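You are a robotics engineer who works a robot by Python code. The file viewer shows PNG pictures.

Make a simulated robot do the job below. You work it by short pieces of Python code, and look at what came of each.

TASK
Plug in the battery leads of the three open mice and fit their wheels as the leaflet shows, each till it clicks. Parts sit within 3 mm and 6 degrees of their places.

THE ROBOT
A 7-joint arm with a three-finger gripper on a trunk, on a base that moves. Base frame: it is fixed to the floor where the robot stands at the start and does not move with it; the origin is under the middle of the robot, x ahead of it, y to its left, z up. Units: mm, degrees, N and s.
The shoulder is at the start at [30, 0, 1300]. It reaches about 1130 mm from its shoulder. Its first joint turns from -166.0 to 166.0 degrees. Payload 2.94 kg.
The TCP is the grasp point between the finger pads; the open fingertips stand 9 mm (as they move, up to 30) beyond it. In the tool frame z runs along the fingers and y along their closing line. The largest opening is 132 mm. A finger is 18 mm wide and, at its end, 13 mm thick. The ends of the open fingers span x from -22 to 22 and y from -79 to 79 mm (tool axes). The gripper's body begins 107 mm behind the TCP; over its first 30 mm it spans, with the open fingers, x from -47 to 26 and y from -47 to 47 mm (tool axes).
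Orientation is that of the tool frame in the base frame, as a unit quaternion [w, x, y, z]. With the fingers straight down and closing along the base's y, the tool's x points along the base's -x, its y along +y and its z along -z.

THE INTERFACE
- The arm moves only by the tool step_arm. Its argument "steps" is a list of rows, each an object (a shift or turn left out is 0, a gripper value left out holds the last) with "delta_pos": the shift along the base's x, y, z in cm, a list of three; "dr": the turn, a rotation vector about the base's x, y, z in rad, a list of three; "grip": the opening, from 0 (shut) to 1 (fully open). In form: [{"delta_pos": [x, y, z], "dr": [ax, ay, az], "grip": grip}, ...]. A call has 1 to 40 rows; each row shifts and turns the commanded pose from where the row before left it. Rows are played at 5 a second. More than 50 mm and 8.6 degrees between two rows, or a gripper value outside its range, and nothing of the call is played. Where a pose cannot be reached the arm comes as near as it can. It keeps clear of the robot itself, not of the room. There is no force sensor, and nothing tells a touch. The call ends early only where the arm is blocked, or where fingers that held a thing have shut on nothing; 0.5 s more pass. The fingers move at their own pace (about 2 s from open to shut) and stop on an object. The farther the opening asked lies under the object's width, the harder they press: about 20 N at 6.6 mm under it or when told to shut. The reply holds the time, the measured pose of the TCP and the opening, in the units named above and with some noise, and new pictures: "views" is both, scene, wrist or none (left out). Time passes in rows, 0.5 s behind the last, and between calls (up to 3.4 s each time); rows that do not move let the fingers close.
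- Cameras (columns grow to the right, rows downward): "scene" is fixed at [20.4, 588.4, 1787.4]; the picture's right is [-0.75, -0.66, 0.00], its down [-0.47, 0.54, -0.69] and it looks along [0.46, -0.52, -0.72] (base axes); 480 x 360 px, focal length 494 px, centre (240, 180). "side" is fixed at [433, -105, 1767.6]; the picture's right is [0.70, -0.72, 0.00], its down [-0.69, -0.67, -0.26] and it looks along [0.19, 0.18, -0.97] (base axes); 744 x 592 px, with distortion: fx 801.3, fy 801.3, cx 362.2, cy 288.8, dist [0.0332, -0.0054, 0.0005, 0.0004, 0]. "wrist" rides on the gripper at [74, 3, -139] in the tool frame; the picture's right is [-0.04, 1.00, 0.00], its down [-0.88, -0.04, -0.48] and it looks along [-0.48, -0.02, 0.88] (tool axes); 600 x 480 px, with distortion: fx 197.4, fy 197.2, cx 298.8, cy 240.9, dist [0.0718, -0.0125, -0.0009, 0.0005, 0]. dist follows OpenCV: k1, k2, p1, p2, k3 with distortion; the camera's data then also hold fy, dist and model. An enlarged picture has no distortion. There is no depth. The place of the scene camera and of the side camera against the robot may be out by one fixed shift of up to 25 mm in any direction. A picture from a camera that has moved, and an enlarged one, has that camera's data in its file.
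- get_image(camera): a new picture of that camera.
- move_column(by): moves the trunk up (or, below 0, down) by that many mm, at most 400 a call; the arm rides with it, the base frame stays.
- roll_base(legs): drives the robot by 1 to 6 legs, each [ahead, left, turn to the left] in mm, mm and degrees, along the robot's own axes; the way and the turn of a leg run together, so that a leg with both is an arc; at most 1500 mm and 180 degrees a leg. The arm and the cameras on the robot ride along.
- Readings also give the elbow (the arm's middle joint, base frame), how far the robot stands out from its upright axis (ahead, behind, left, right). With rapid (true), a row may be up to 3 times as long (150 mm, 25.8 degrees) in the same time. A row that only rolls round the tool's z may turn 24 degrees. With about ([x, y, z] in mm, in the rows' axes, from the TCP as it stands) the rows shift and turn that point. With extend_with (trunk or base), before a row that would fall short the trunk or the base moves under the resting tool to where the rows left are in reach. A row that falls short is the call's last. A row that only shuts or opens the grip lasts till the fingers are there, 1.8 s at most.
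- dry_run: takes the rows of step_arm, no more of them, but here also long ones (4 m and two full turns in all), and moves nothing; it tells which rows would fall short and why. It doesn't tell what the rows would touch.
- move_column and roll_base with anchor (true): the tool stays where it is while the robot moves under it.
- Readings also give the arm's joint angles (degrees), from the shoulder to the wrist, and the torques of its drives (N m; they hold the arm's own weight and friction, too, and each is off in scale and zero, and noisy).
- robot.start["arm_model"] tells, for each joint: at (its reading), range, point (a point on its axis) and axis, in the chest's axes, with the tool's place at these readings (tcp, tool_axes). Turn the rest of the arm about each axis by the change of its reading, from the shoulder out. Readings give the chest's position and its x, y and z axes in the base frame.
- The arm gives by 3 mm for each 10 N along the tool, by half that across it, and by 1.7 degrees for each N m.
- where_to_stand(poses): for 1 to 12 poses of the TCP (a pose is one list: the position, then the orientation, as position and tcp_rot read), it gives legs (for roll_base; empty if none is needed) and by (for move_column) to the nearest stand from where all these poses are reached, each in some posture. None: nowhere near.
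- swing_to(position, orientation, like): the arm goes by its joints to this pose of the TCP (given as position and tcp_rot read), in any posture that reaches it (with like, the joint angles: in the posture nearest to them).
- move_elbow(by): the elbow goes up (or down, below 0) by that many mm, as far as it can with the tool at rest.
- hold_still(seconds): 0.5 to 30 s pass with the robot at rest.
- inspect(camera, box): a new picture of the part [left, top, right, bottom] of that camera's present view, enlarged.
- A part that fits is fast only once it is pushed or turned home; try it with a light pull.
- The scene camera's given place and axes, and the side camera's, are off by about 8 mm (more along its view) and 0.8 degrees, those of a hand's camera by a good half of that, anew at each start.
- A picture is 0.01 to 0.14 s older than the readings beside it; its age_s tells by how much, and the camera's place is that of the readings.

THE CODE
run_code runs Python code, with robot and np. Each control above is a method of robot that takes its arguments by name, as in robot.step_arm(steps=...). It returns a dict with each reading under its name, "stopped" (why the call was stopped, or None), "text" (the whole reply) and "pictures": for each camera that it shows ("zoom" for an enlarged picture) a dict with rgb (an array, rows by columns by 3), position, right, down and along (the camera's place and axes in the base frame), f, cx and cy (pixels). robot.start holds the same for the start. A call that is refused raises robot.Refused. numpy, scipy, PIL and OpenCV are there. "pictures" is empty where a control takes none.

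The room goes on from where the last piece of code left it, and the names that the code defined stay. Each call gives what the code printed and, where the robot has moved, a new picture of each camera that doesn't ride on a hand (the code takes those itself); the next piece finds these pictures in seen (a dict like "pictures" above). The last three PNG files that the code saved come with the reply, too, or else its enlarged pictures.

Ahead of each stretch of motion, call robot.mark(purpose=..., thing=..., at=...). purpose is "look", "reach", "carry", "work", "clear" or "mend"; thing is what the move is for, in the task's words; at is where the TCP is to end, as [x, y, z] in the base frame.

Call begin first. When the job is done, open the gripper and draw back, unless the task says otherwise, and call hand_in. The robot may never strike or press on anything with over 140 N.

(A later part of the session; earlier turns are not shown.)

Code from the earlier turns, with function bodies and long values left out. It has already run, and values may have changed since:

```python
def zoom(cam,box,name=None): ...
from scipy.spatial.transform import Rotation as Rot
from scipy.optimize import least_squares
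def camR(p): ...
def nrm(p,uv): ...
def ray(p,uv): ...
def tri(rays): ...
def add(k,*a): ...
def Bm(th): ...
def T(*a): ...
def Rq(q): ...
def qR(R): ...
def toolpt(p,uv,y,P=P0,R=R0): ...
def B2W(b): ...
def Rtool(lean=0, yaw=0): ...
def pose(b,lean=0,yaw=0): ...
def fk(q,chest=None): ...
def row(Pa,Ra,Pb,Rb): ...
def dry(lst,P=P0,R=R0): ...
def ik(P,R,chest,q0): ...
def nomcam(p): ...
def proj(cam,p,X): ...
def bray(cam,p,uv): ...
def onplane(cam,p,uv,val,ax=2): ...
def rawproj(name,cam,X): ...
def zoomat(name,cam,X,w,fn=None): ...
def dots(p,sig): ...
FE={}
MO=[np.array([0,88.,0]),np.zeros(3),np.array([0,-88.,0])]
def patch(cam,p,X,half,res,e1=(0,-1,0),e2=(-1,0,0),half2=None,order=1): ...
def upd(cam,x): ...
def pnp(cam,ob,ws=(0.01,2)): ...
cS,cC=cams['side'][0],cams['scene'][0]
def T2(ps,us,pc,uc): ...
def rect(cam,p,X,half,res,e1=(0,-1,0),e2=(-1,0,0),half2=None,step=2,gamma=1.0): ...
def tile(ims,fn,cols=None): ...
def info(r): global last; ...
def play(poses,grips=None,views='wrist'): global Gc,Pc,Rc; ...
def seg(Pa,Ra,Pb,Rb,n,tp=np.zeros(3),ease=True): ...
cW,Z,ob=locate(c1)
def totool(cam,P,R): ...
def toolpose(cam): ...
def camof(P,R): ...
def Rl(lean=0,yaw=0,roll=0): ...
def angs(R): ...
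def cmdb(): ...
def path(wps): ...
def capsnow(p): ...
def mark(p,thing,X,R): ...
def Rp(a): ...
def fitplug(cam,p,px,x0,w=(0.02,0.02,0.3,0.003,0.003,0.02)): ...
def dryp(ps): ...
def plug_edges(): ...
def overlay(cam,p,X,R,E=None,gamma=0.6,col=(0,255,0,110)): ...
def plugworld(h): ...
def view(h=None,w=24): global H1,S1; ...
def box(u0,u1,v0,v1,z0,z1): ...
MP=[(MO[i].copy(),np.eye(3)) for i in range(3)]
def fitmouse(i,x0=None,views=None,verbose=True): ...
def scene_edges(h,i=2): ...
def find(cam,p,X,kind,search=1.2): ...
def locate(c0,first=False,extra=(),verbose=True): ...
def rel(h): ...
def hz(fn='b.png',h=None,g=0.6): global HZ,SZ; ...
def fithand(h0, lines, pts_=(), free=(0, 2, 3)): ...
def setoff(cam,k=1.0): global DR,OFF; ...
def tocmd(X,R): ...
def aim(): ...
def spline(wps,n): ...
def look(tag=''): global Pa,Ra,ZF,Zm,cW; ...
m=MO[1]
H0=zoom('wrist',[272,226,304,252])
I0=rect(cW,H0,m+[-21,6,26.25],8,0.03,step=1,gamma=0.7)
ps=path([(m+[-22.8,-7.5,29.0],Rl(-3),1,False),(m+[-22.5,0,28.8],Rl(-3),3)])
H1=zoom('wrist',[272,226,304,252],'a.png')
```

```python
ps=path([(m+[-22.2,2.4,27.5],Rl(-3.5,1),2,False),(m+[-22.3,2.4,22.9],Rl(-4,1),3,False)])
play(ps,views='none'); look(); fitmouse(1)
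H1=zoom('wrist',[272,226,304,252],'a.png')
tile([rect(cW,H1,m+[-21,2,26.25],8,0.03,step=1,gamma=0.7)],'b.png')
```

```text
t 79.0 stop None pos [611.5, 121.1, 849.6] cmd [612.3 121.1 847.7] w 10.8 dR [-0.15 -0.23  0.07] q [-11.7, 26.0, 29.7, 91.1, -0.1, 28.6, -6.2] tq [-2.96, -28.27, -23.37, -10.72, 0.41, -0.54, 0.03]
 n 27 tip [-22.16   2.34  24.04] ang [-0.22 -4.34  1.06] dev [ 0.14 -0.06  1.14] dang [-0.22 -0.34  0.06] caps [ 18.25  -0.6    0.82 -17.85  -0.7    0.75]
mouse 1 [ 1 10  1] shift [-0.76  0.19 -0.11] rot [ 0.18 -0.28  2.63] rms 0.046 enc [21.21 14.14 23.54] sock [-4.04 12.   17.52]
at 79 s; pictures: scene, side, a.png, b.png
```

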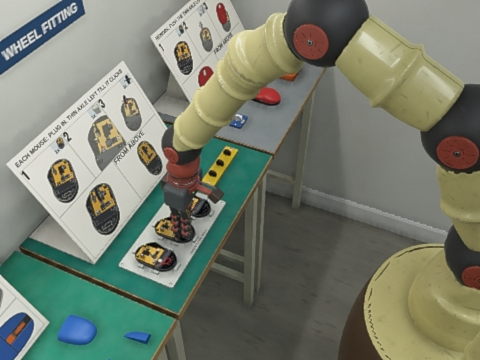

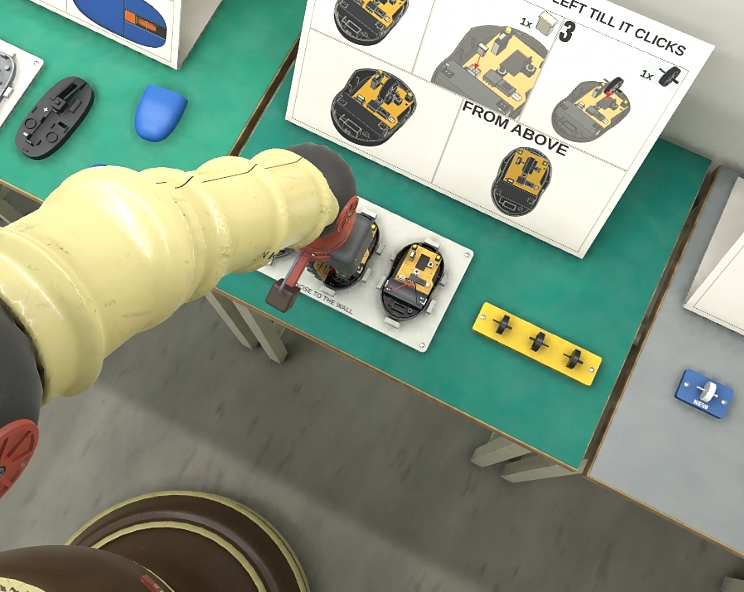

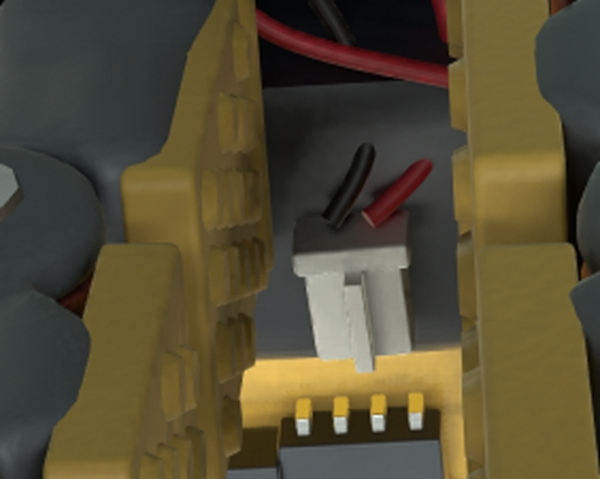

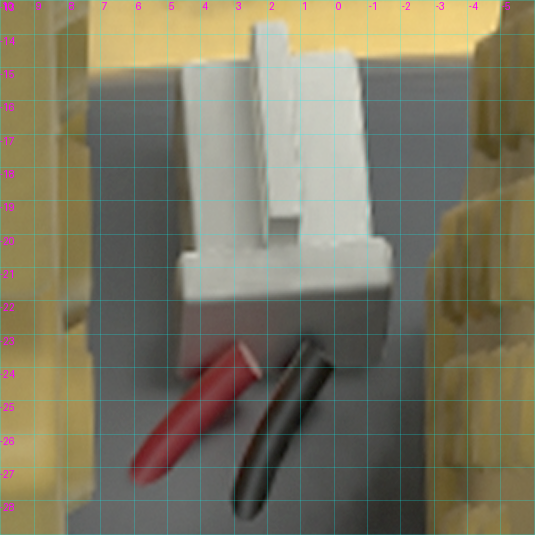

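```python
ps=path([(m+[-22.2,1.6,22.0],Rl(-3,1),2)])
play(ps+[ps[-1]]*2,[None,None,None,5.95],views='none'); look(); fitmouse(1)
H1=zoom('wrist',[272,226,304,252],'a.png')
tile([rect(cW,H1,m+[-21,2,26.25],8,0.03,step=1,gamma=0.7)],'b.png')
```

```text
t 80.1 stop None pos [611.9, 120.8, 848.8] cmd [613.  120.5 847. ] w 6.4 dR [ 0.2  -0.14  0.09] q [-11.6, 26.8, 29.2, 90.2, 0.3, 30.1, -6.6] tq [-2.49, -27.38, -21.76, -9.62, 0.19, -0.31, -0.01]
 n 27 tip [-21.02   2.23  23.09] ang [ 0.05 -3.4   1.03] dev [1.18 0.63 1.09] dang [ 0.05 -0.4   0.03] caps [ 16.3   -1.15   0.79 -15.95  -1.25   0.8 ]
mouse 1 [ 0 11] shift [ 0.22 -0.42 -0.47] rot [ 0.1  -0.14  2.39] rms 0.046 enc [22.3  13.47 23.11] sock [-2.97 11.43 17.14]
at 80 s; pictures: scene, side, a.png, b.png
```

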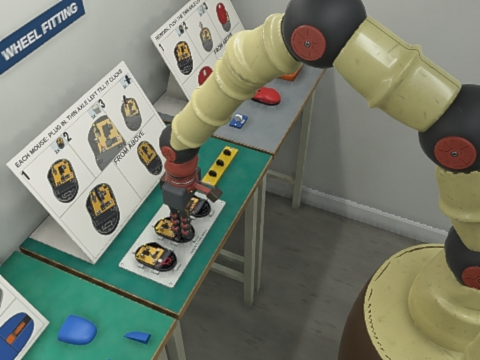

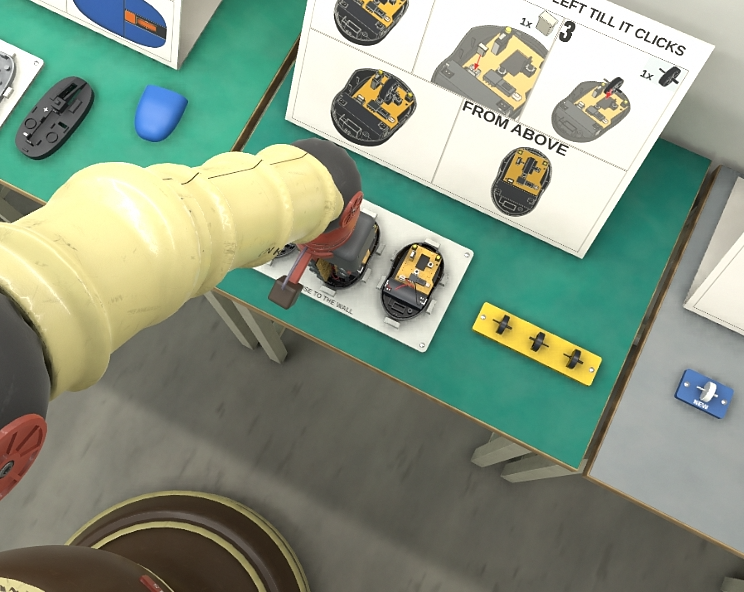

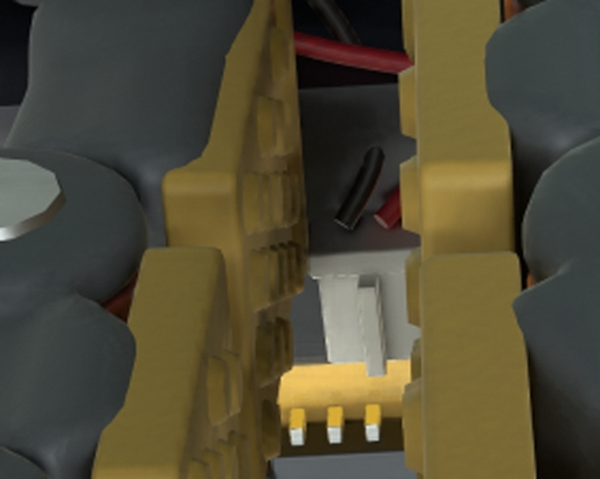

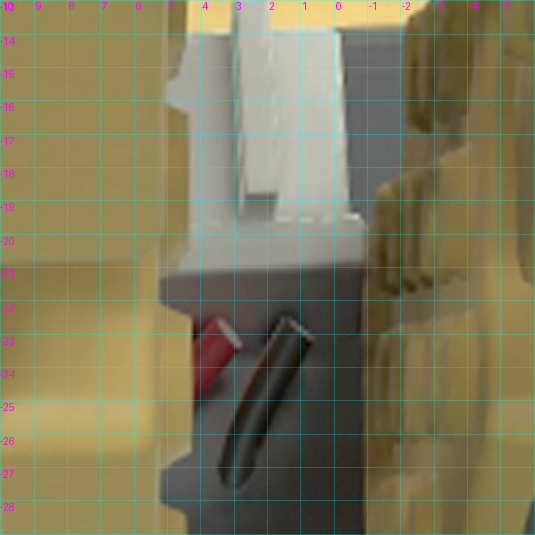

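```python
hp=fithand([-7.1,0,29.1,3.4,0,0],[(cW,H1,'bt',(350,254)),(cW,H1,'ft',(340,276)),(cW,H1,'nt',(345,362)),(cW,H1,'rf',(377,376))],free=(0,3))
def fitmouse(i,x0=None,views=None,verbose=True,flat=1.0):
    views=views or [(cS,zoomat('side',cS,MO[i]+[15,0,15],110)),(cC,zoomat('scene',cC,MO[i]+[15,0,15],70)),(cW,Zm[i])]
    x=np.r_[MP[i][0]-MO[i],Rot.from_matrix(MP[i][1]).as_rotvec()] if x0 is None else np.array(x0,float)
    Tf=lambda x,X: MO[i]+x[:3]+Rot.from_rotvec(x[3:]).apply(X)
    for it,sr in enumerate((1.8,1.3,0.8,0.5)):
        ob=[]
        for j,(c,p) in enumerate(views):
            for k,(X,kind) in FE.items():
                if it==0 and kind=='via': continue
                uv=find(c,p,Tf(x,X),kind,sr*(2 if kind!='via' else 1))
                if uv is not None: ob.append((c,p,X,uv,j))
        if not ob: continue
        f=lambda y: np.r_[np.concatenate([(proj(c,p,Tf(y,X))[0]-uv)/p['f']*np.linalg.norm(X+MO[i]-c[0]) for c,p,X,uv,j in ob]),(y-[0,0,-0.1,0,0,0])*[0.01,0.01,0.3*flat,5*flat,5*flat,0.5]]
        s=least_squares(f,x,loss='soft_l1',f_scale=0.1,x_scale=[1,1,1,.02,.02,.02]);x=s.x
    MP[i]=(MO[i]+x[:3],Rot.from_rotvec(x[3:]).as_matrix())
    if verbose: print('mouse',i,np.bincount([o[4] for o in ob]),'shift',x[:3],'rot',np.degrees(x[3:]),'rms',np.sqrt(np.mean(s.fun[:-6]**2)).round(3),'hub',Tf(x,[28,10.6,20.8])-MO[i],'sock',Tf(x,[-2.65,12,17.6])-MO[i])
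    return x
OFF=np.array([-3.7,-7.2,3.3])
mark('carry','battery lead plug of the middle mouse',m+[-8.3,12,25],Rl(33))
ps=spline([(0.25,m+[-19,3.5,28],2,1),(0.7,m+[-10,10.5,29],26,1),(1,m+[-8.3,11.8,25.5],33,1)],12)
if dryp(ps):
    play(ps,views='none'); look(); fitmouse(1); rel(hp); hz('a.png',hp); hz()
```

```text
hand [-7.14  0.   29.1   2.02  0.    0.  ] res [-0.01  0.01 -0.    0.  ]
every row is in reach
t 82.9 stop None pos [639.3, 140.2, 852.7] cmd [639.4 139.3 850.7] w 6.4 dR [ 0.17 -0.29  0.29] q [-13.6, 56.8, 13.3, 58.4, -2.0, 83.4, -3.7] tq [-3.51, -38.65, -25.84, -12.81, 0.32, 0.93, -0.1]
 n 26 tip [-7.69 11.78 26.38] ang [ 0.05 32.41  1.18] dev [ 0.61 -0.02  0.88] dang [ 0.05 -0.59  0.18] caps [ 16.2   -1.2    0.83 -16.05  -1.3    0.82]
mouse 1 [9 4 3] shift [ 0.19 -0.25 -0.11] rot [ 0.05 -0.11  2.44] rms 0.04 hub [27.67 11.52 20.75] sock [-3.   11.61 17.49]
in mouse: nose low [-1.23 12.27 21.84] nose top [ 0.58 12.2  24.47] back low [-7.41 12.38 26.09] TP [-7.31 12.37 26.5 ]
at 83 s; pictures: scene, side, a.png, b.png
```

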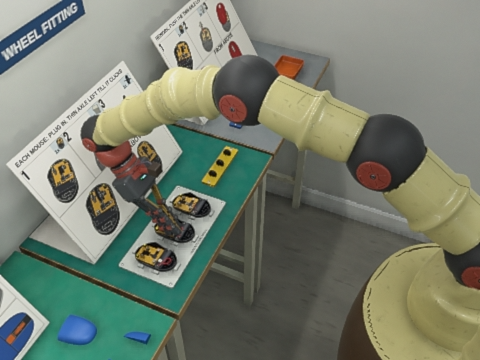

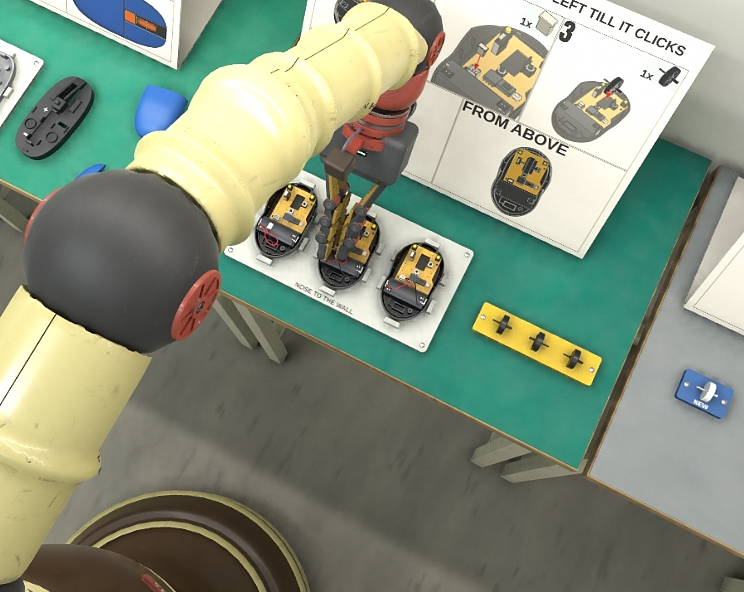

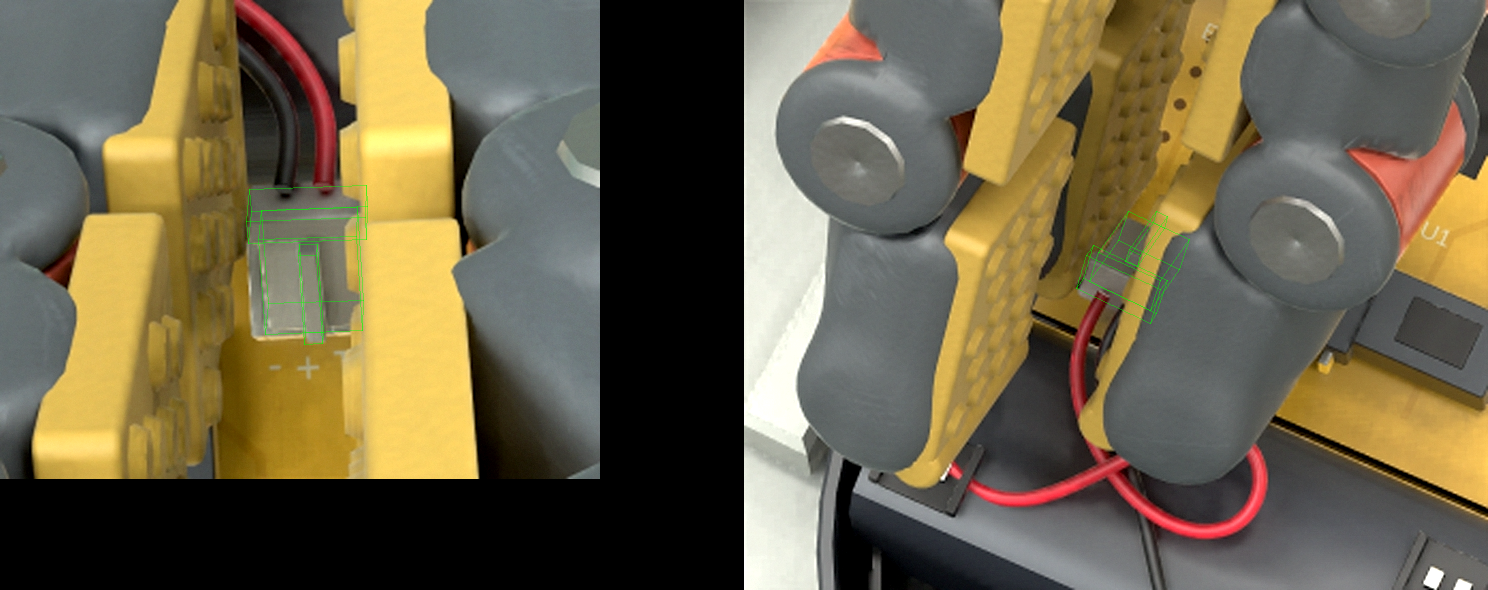

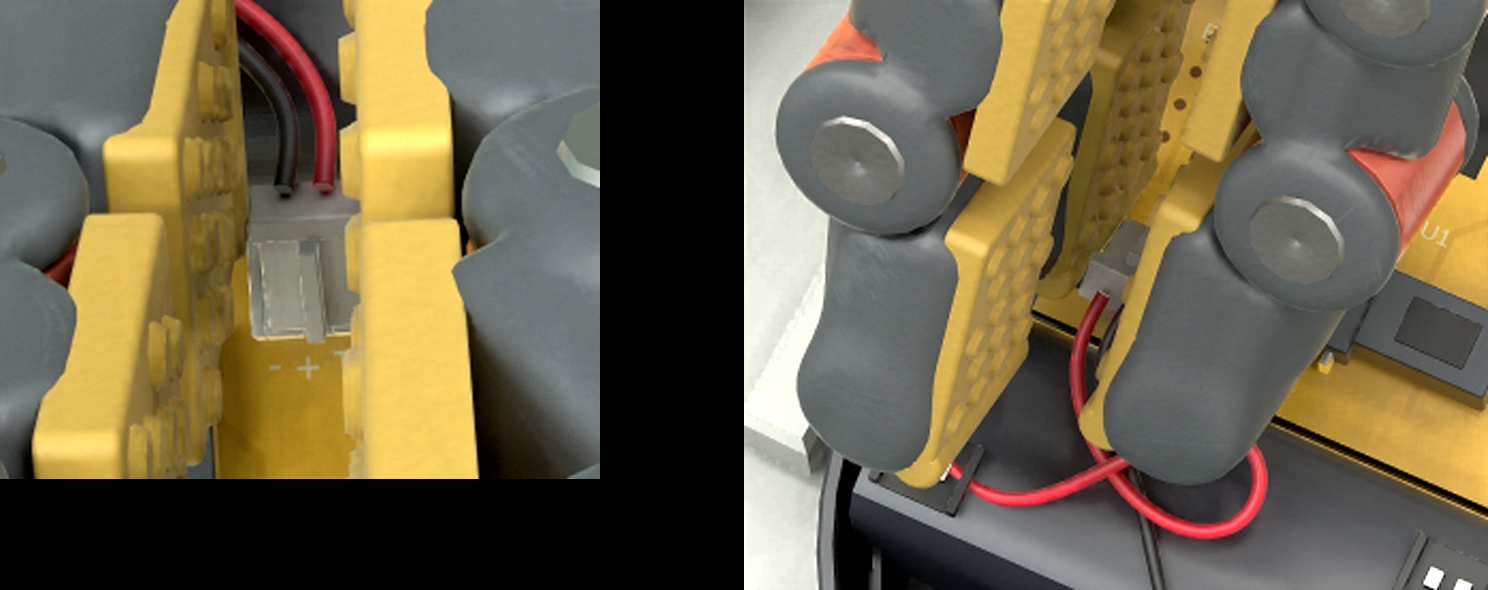

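```python
setoff(cW)
mark('work','battery lead plug of the middle mouse',m+[-1.3,12,19.2],Rl(25))
play(path([(m+[-7.8,11.4,21.1],Rl(33,1),4),(m+[-4.8,11.4,20.7],Rl(33,0.5),3)]),views='none'); look(); fitmouse(1); rel(hp); hz('a.png',hp); hz()
```

```text
off [-3.09 -7.22  4.18] [ 0.44 -0.32  0.28]
t 84.6 stop None pos [641.4, 139.9, 847.4] cmd [642.5 139.9 844.9] w 6.4 dR [0.35 0.03 0.34] q [-13.6, 58.6, 12.7, 56.7, -2.0, 84.8, -3.2] tq [-2.79, -37.75, -26.52, -12.78, -0.01, 0.0, 0.03]
 n 26 tip [-6.03 11.77 21.15] ang [ 0.19 33.31  0.56] dev [-1.23  0.37  0.45] dang [0.19 0.31 0.06] caps [ 16.25  -1.2    0.81 -16.1   -1.3    0.81]
mouse 1 [8 3 3] shift [ 0.9  -0.62 -0.1 ] rot [ 0.03 -0.12  1.21] rms 0.035 hub [28.62 10.56 20.76] sock [-2.04 11.31 17.5 ]
in mouse: nose low [-0.62 12.5  16.5 ] nose top [ 1.24 12.46 19.11] back low [-6.73 12.55 20.85] TP [-6.62 12.54 21.26]
at 85 s; pictures: scene, side, a.png, b.png
```

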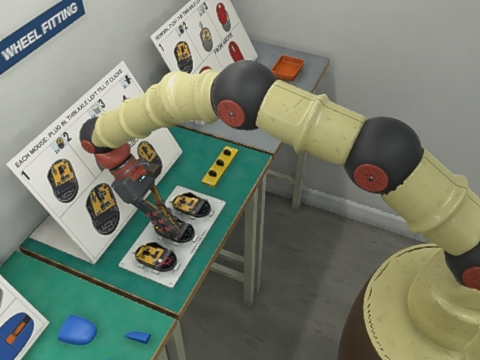

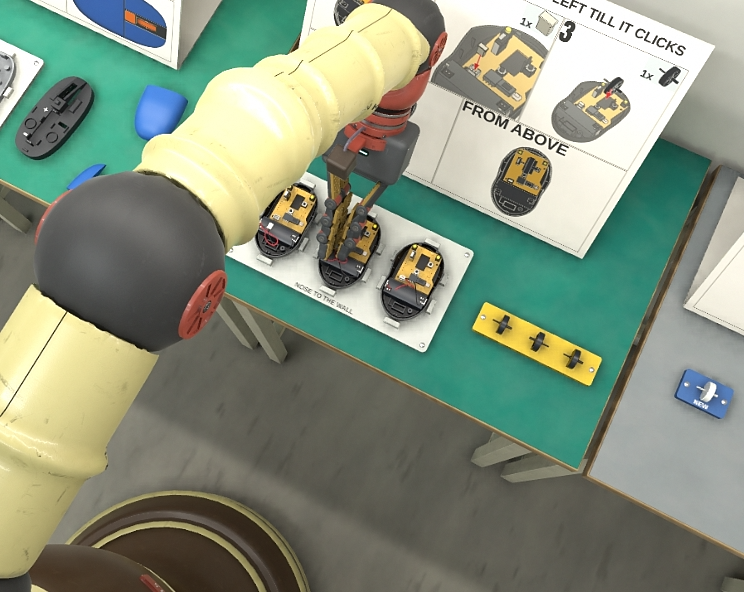

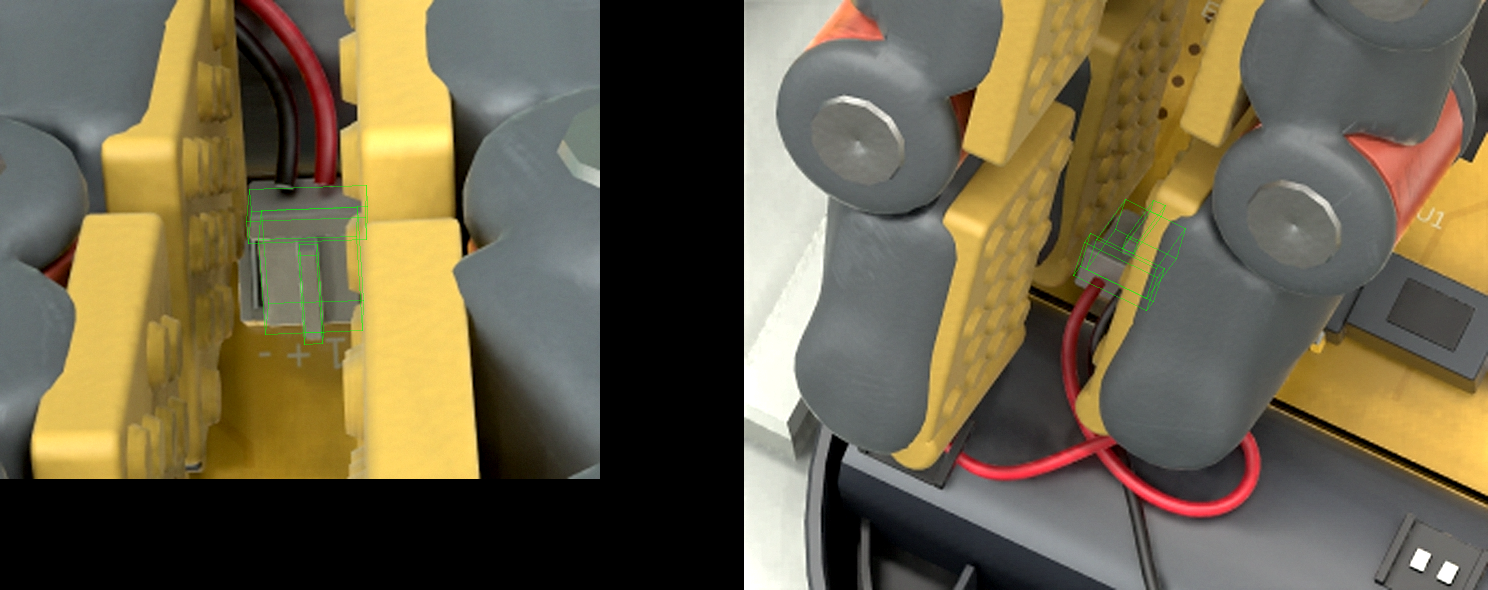

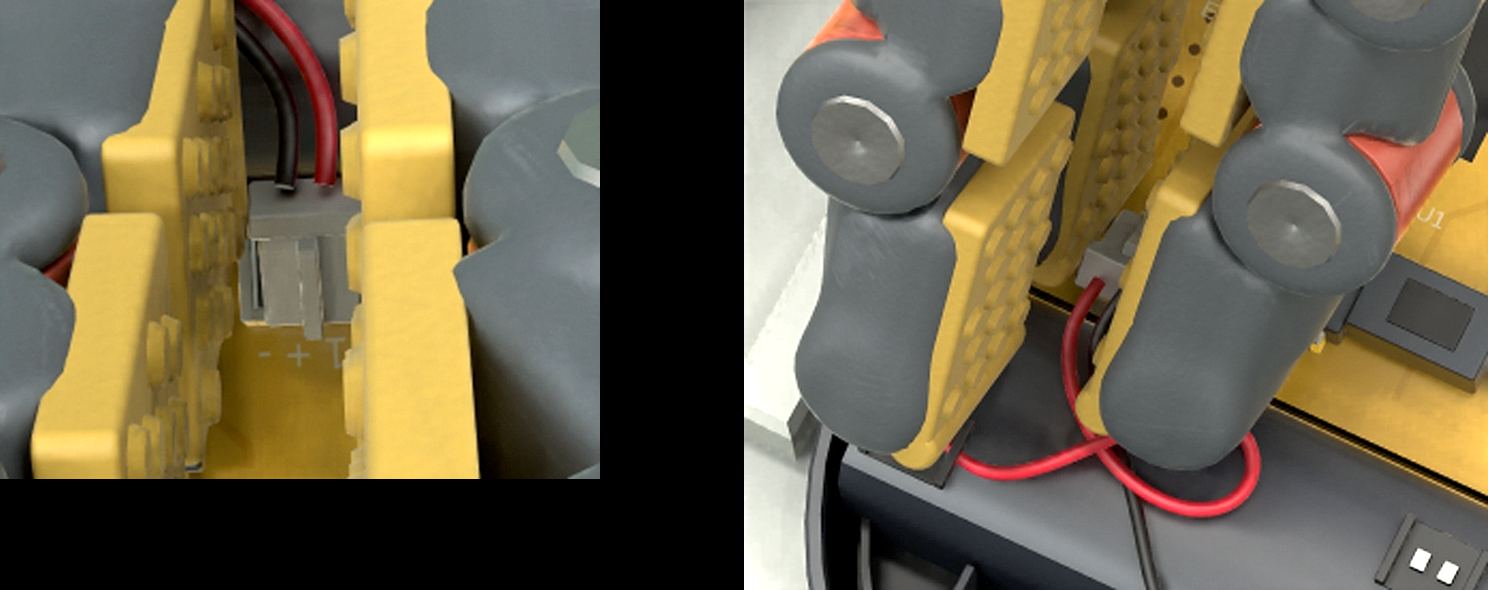

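```python
play(path([(m+[-2.6,11.3,20.9],Rl(33,0.5),4)]),views='none'); look(); fitmouse(1); rel(hp); hz()
```

```text
t 85.7 stop None pos [641.9, 139.7, 847.6] cmd [644.6 140.5 845.1] w 6.4 dR [-0.14  0.07  0.35] q [-13.7, 59.2, 12.5, 56.1, -2.2, 85.4, -2.9] tq [-3.3, -37.23, -26.05, -12.79, 0.11, -0.58, 0.02]
 n 26 tip [-4.53 11.41 21.01] ang [-0.23 33.56  0.59] dev [-1.93  0.11  0.11] dang [-0.23  0.56  0.09] caps [ 16.25  -1.2    0.8  -16.05  -1.3    0.79]
mouse 1 [7 3 3] shift [ 0.89 -0.65 -0.1 ] rot [-0.03 -0.07  1.12] rms 0.08 hub [28.66 10.51 20.73] sock [-2.01 11.31 17.49]
in mouse: nose low [ 0.82 12.1  16.34] nose top [ 2.69 12.07 18.95] back low [-5.27 12.15 20.72] TP [-5.17 12.15 21.12]
at 86 s; pictures: scene, side, b.png
```

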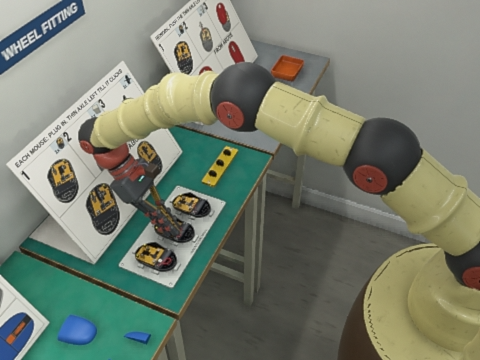

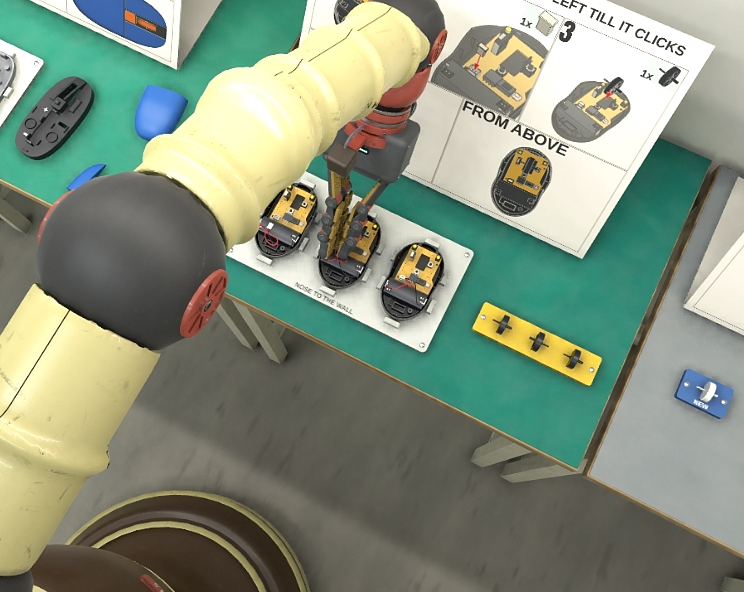

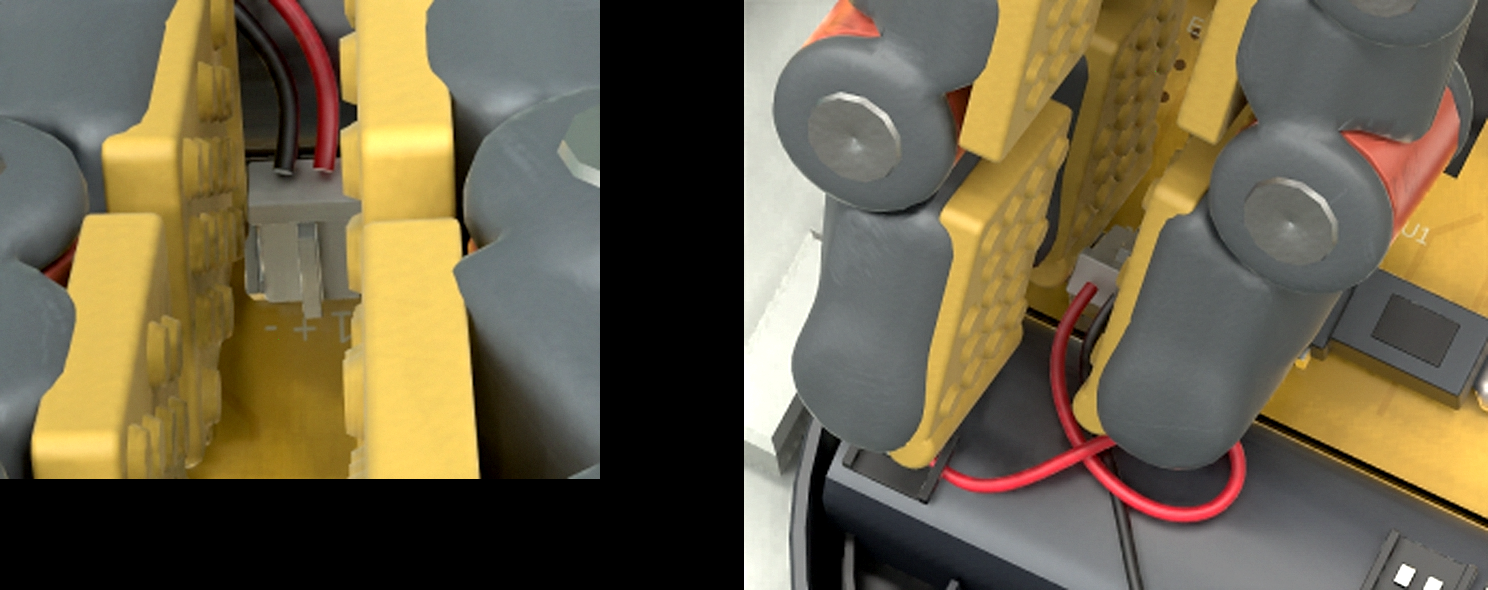

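```python
hp=fithand(hp,[(cW,HZ,'bb',(305,160)),(cW,HZ,'bt',(300,205)),(cW,HZ,'ft',(280,223)),(cW,HZ,'nt',(285,301)),(cW,HZ,'rf',(312,317)),(cS,SZ,'bb',(1072-744,294)),(cS,SZ,'bt',(1095-744,260)),(cS,SZ,'nt',(1121-744,227))]); rel(hp); hz('a.png',hp)
```

```text
hand [-5.67  0.   29.21 10.73  0.    0.  ] res [ 0.16 -0.11  0.04 -0.06 -0.04  0.1  -0.06 -0.03]
in mouse: nose low [-1.19 12.12 16.19] nose top [ 1.05 12.09 18.47] back low [-6.55 12.17 21.43] TP [-5.17 12.15 21.12]
at 86 s; pictures: a.png
```

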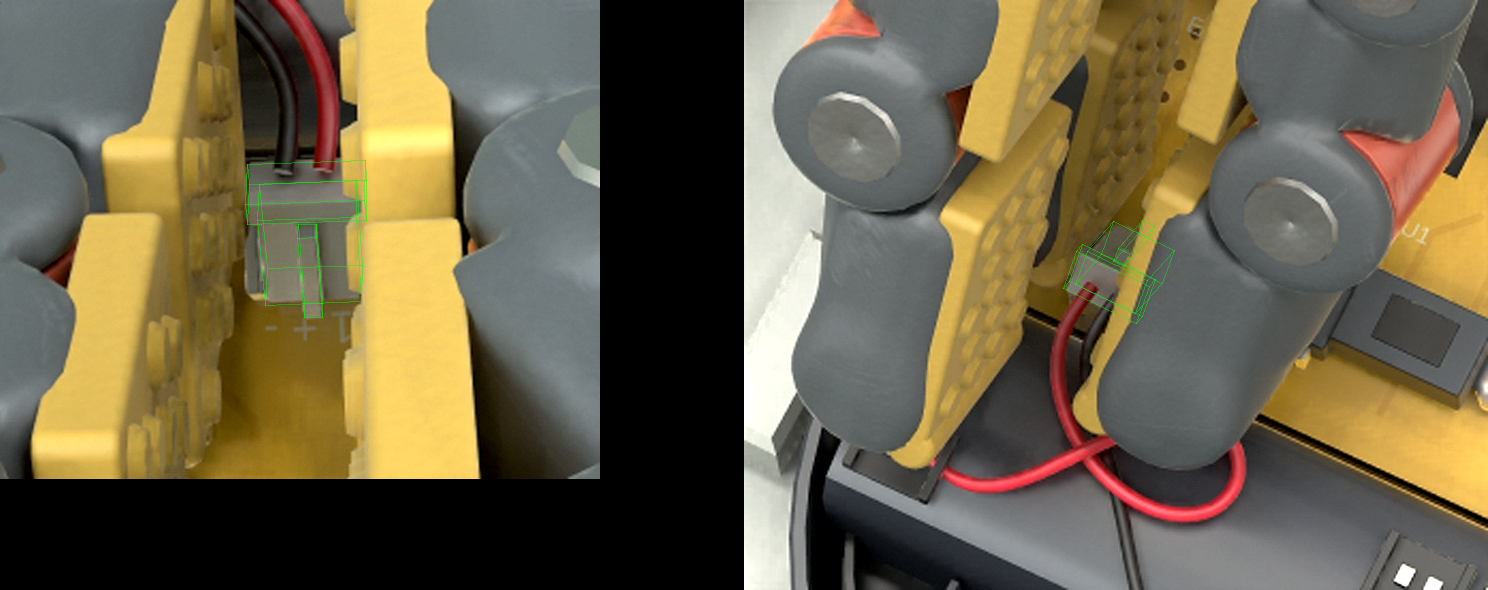

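```python
play(path([(m+[-2.2,11.3,21.5],Rl(33,0.5),1,False),(m+[-1.0,11.3,21.7],Rl(33,0.3),3,False)]),views='none'); look(); fitmouse(1); hz()
```

```text
t 87.1 stop None pos [646.0, 140.9, 847.1] cmd [646.2 141.  845.9] w 6.4 dR [-0.12  0.31 -0.07] q [-13.7, 59.7, 12.1, 55.4, -2.1, 85.9, -2.5] tq [-3.51, -39.08, -25.45, -12.44, 0.25, 0.43, 0.0]
 n 26 tip [-1.22 11.23 21.45] ang [ 0.04 33.61 -0.03] dev [-0.22 -0.07 -0.25] dang [ 0.04  0.61 -0.33] caps [ 16.3   -1.2    0.86 -16.05  -1.3    0.79]
mouse 1 [9 3 3] shift [ 0.88 -0.47 -0.08] rot [ 0.09 -0.01  0.86] rms 0.048 hub [28.71 10.52 20.74] sock [-1.95 11.46 17.53]
at 87 s; pictures: scene, side, b.png
```

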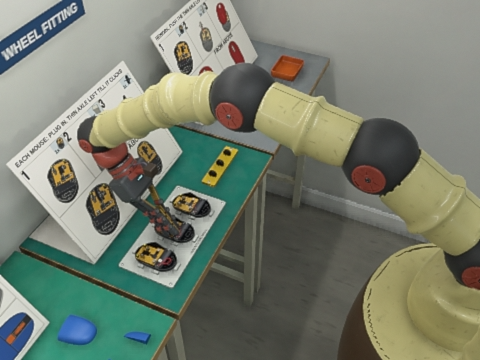

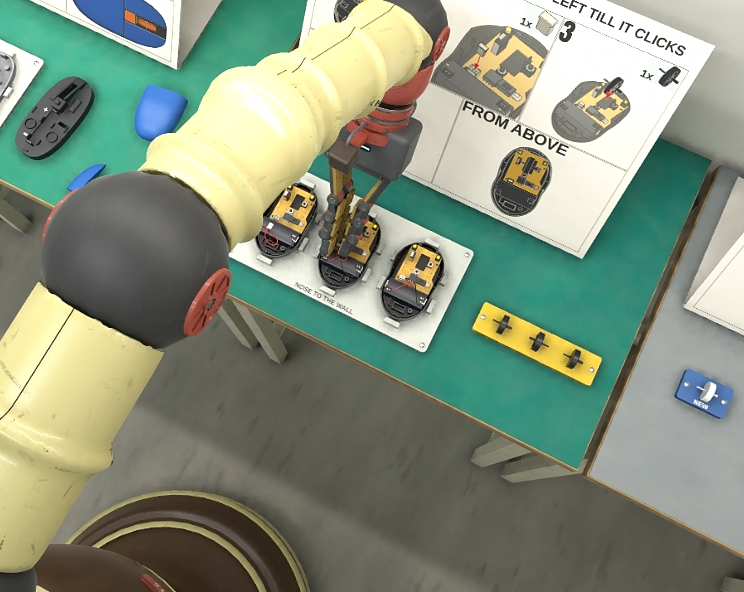

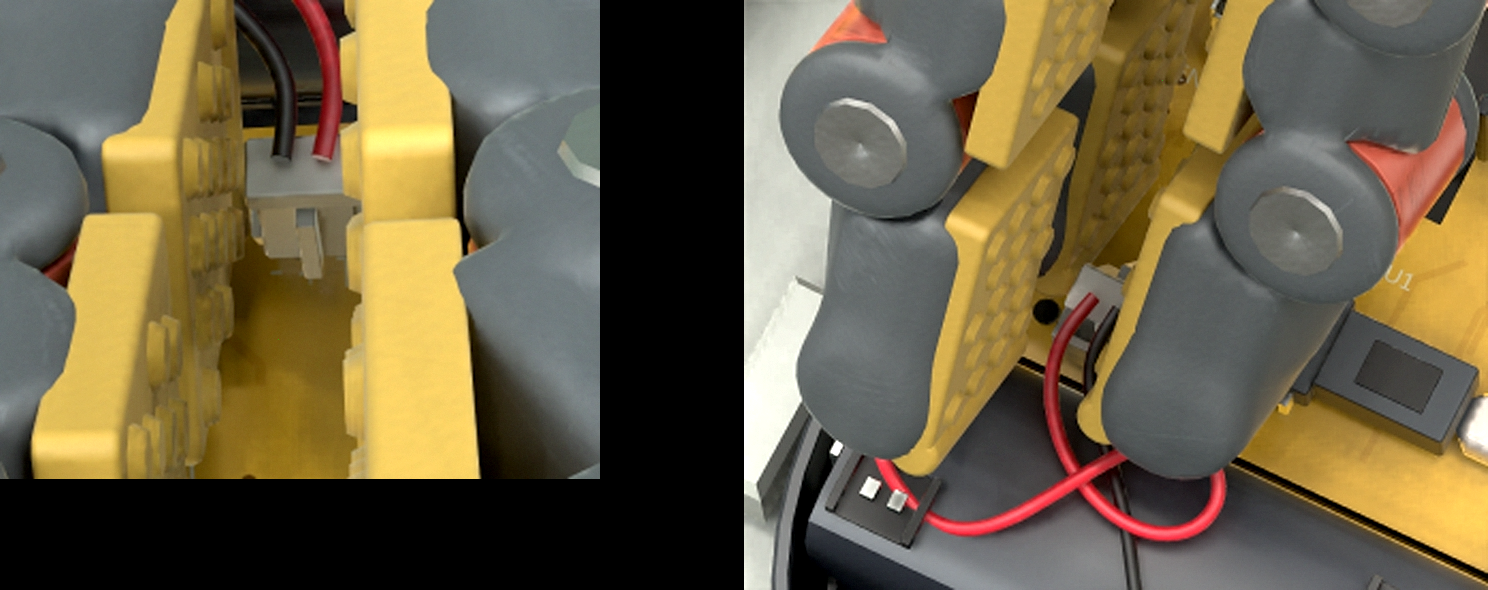

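```python
hp=fithand(hp,[(cW,HZ,'bb',(305,137)),(cW,HZ,'bt',(300,195)),(cW,HZ,'ft',(280,208)),(cW,HZ,'nt',(285,258)),(cW,HZ,'rf',(313,277)),(cS,SZ,'bb',(1068-744,301)),(cS,SZ,'bt',(1095-744,268)),(cS,SZ,'rf',(1124-744,264))]); rel(hp); hz('a.png',hp)
```

```text
hand [-3.83  0.   28.32 33.92  0.    0.  ] res [ 0.18  0.14  0.13 -0.27 -0.21 -0.29 -0.05  0.38]
in mouse: nose low [-1.48 11.75 16.66] nose top [ 1.48 11.71 17.88] back low [-4.34 11.8  23.59] TP [-1.92 11.76 21.52]
at 87 s; pictures: a.png
```

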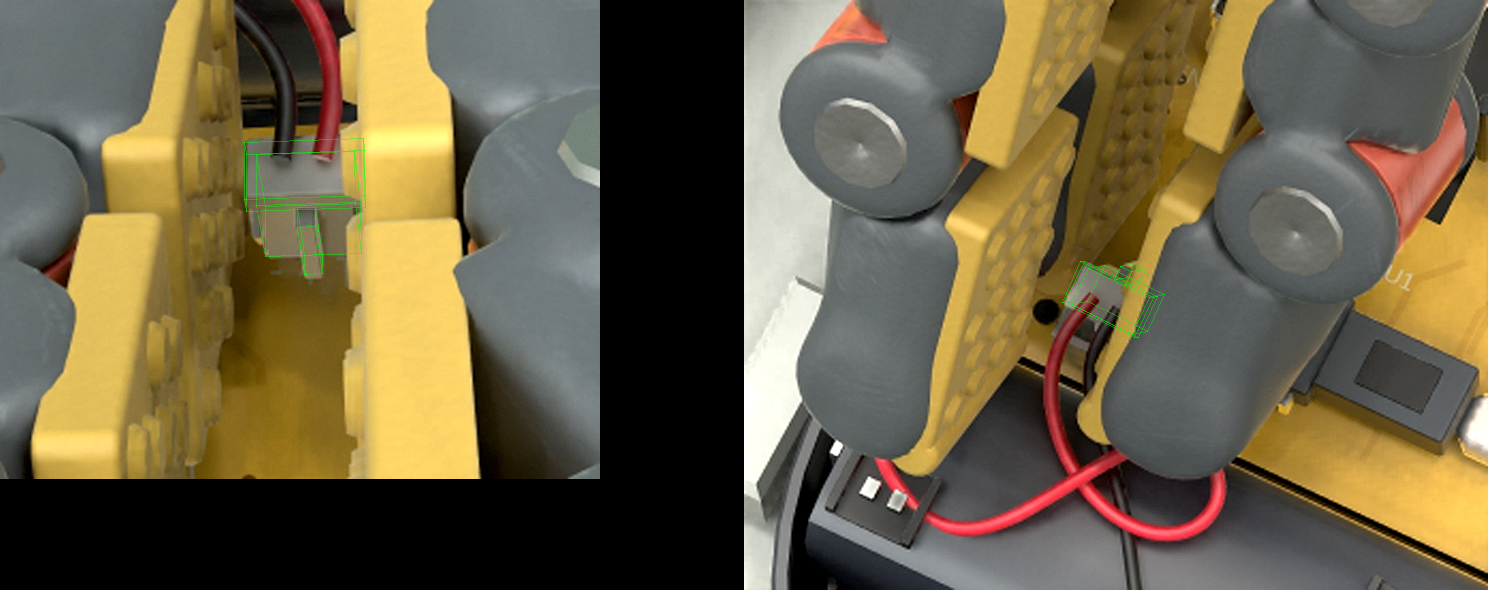

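```python
hp[3]=33
play(path([(m+[-3.7,11.4,21.4],Rl(31,0.3),3,False),(m+[-3.4,11.4,19.8],Rl(29,0.3),3,False)]),views='none'); look(); fitmouse(1); rel(hp); hz('a.png',hp); hz()
```

```text
t 88.8 stop None pos [642.5, 139.9, 846.3] cmd [642.1 139.8 844.6] w 6.4 dR [-0.01 -0.11 -0.02] q [-13.6, 54.9, 14.5, 60.3, -1.9, 79.1, -2.5] tq [-3.88, -36.78, -25.15, -11.26, 0.4, 0.56, -0.04]
 n 26 tip [-3.95 11.48 20.08] ang [-0.05 29.36 -0.01] dev [-0.55  0.08  0.28] dang [-0.05  0.36 -0.31] caps [ 16.25  -1.2    0.88 -16.1   -1.3    0.78]
mouse 1 [7 3 3] shift [ 0.74 -0.42 -0.04] rot [-0.07 -0.04  0.68] rms 0.07 hub [28.59 10.54 20.77] sock [-2.07 11.57 17.55]
in mouse: nose low [-3.63 11.92 15.37] nose top [-0.8  11.88 16.86] back low [-7.11 11.96 22.02] TP [-4.53 11.93 20.13]
at 89 s; pictures: scene, side, a.png, b.png
```

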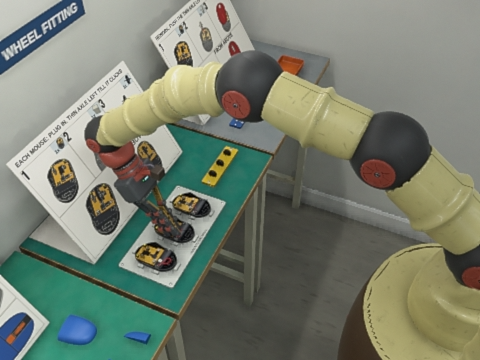

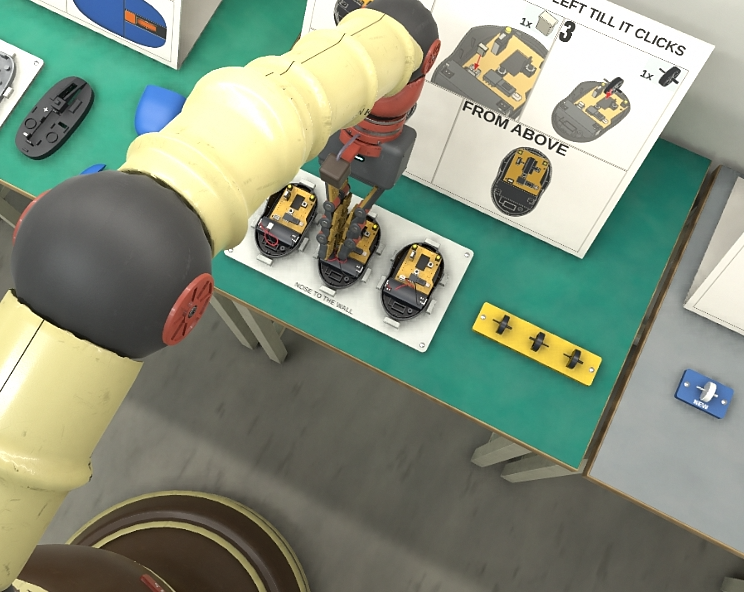

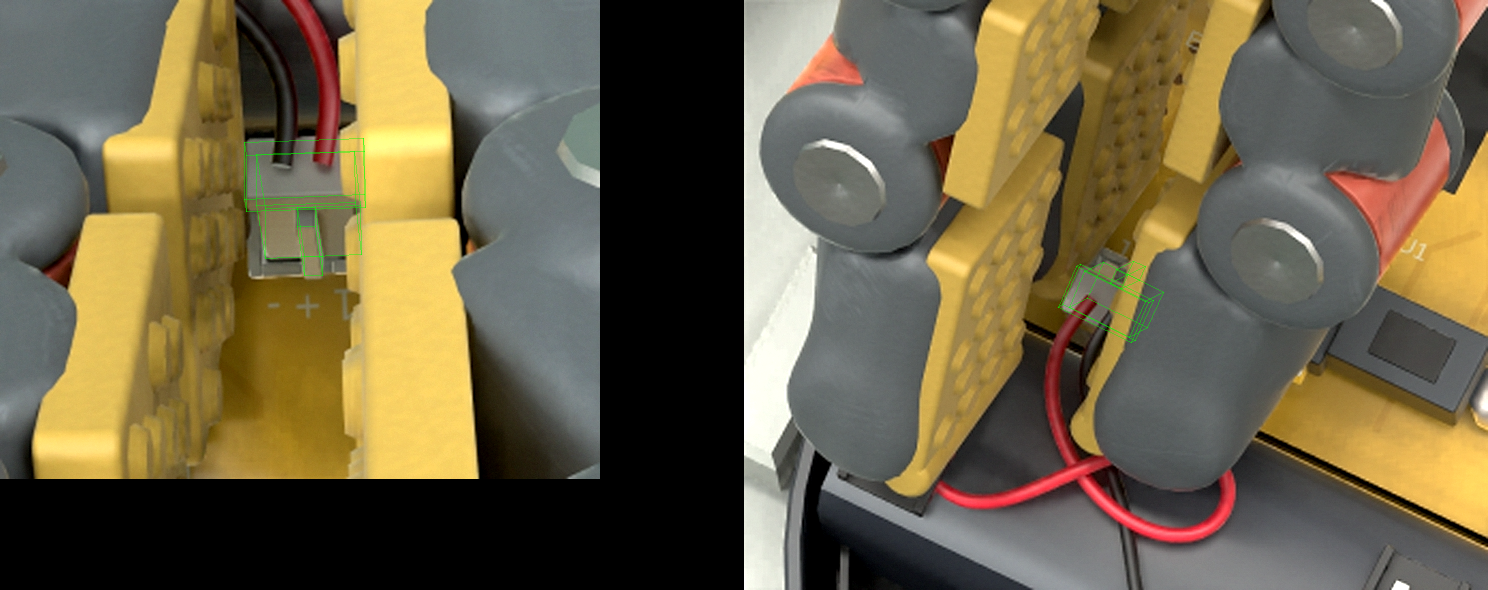

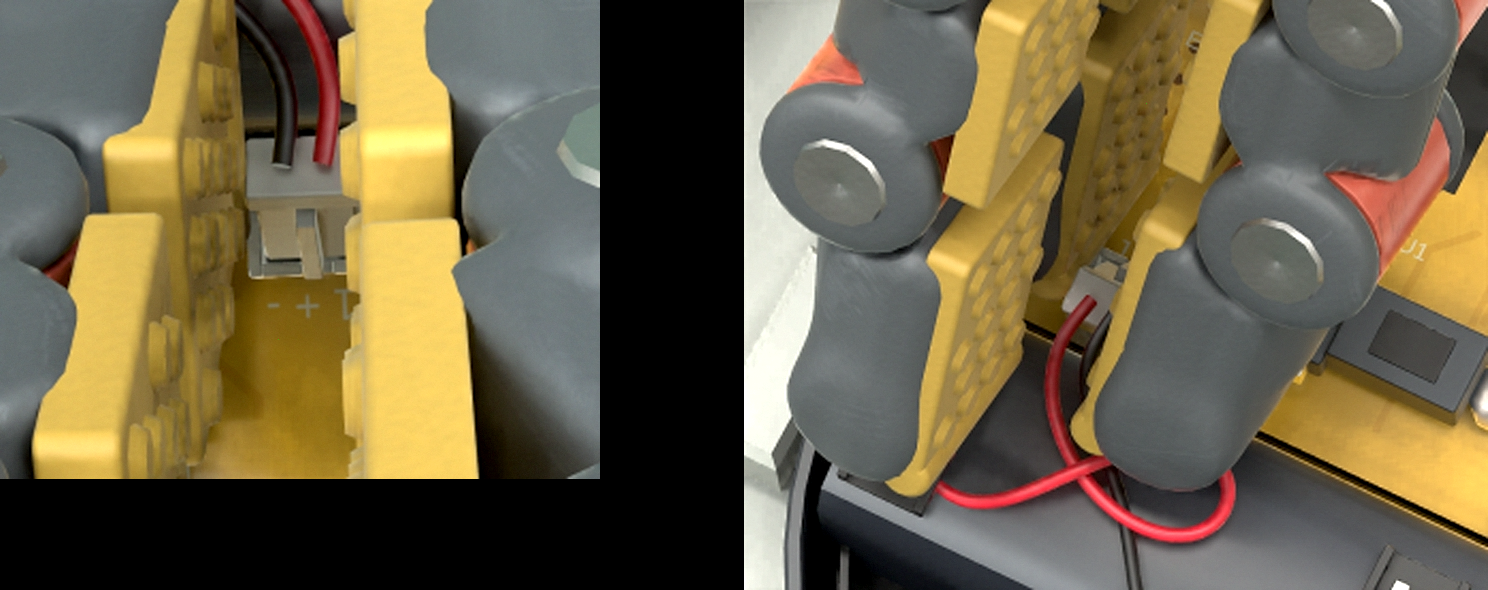

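```python
play(path([(m+[0.9,11.4,19.6],Rl(27,0),5)]),views='none'); look(); fitmouse(1); rel(hp); hz()
tile([rect(cS,SZ,m+[-1,12,23],6,0.025,step=1,gamma=0.5),rect(cW,HZ,m+[-1,12,23],6,0.025,step=1,gamma=0.5)],'c.png')
```

```text
t 89.9 stop None pos [644.3, 140.8, 845.4] cmd [645.3 140.9 844.6] w 6.4 dR [0.17 0.25 0.37] q [-13.6, 53.9, 15.0, 61.2, -1.9, 77.1, -2.4] tq [-4.04, -36.79, -25.44, -12.8, 0.36, -0.22, 0.07]
 n 26 tip [-0.67 11.66 19.72] ang [-0.04 27.57 -0.  ] dev [-1.57  0.26  0.12] dang [-0.04  0.57 -0.  ] caps [ 16.3   -1.15   0.87 -16.15  -1.25   0.82]
mouse 1 [7 2 2] shift [ 0.87 -0.2  -0.15] rot [-0.06 -0.06 -0.45] rms 0.028 hub [28.93 10.2  20.67] sock [-1.7  11.83 17.43]
in mouse: nose low [-0.56 11.84 15.16] nose top [ 2.22 11.87 16.73] back low [-4.24 11.81 21.69] TP [-1.61 11.83 19.89]
at 90 s; pictures: scene, side, b.png, c.png
```

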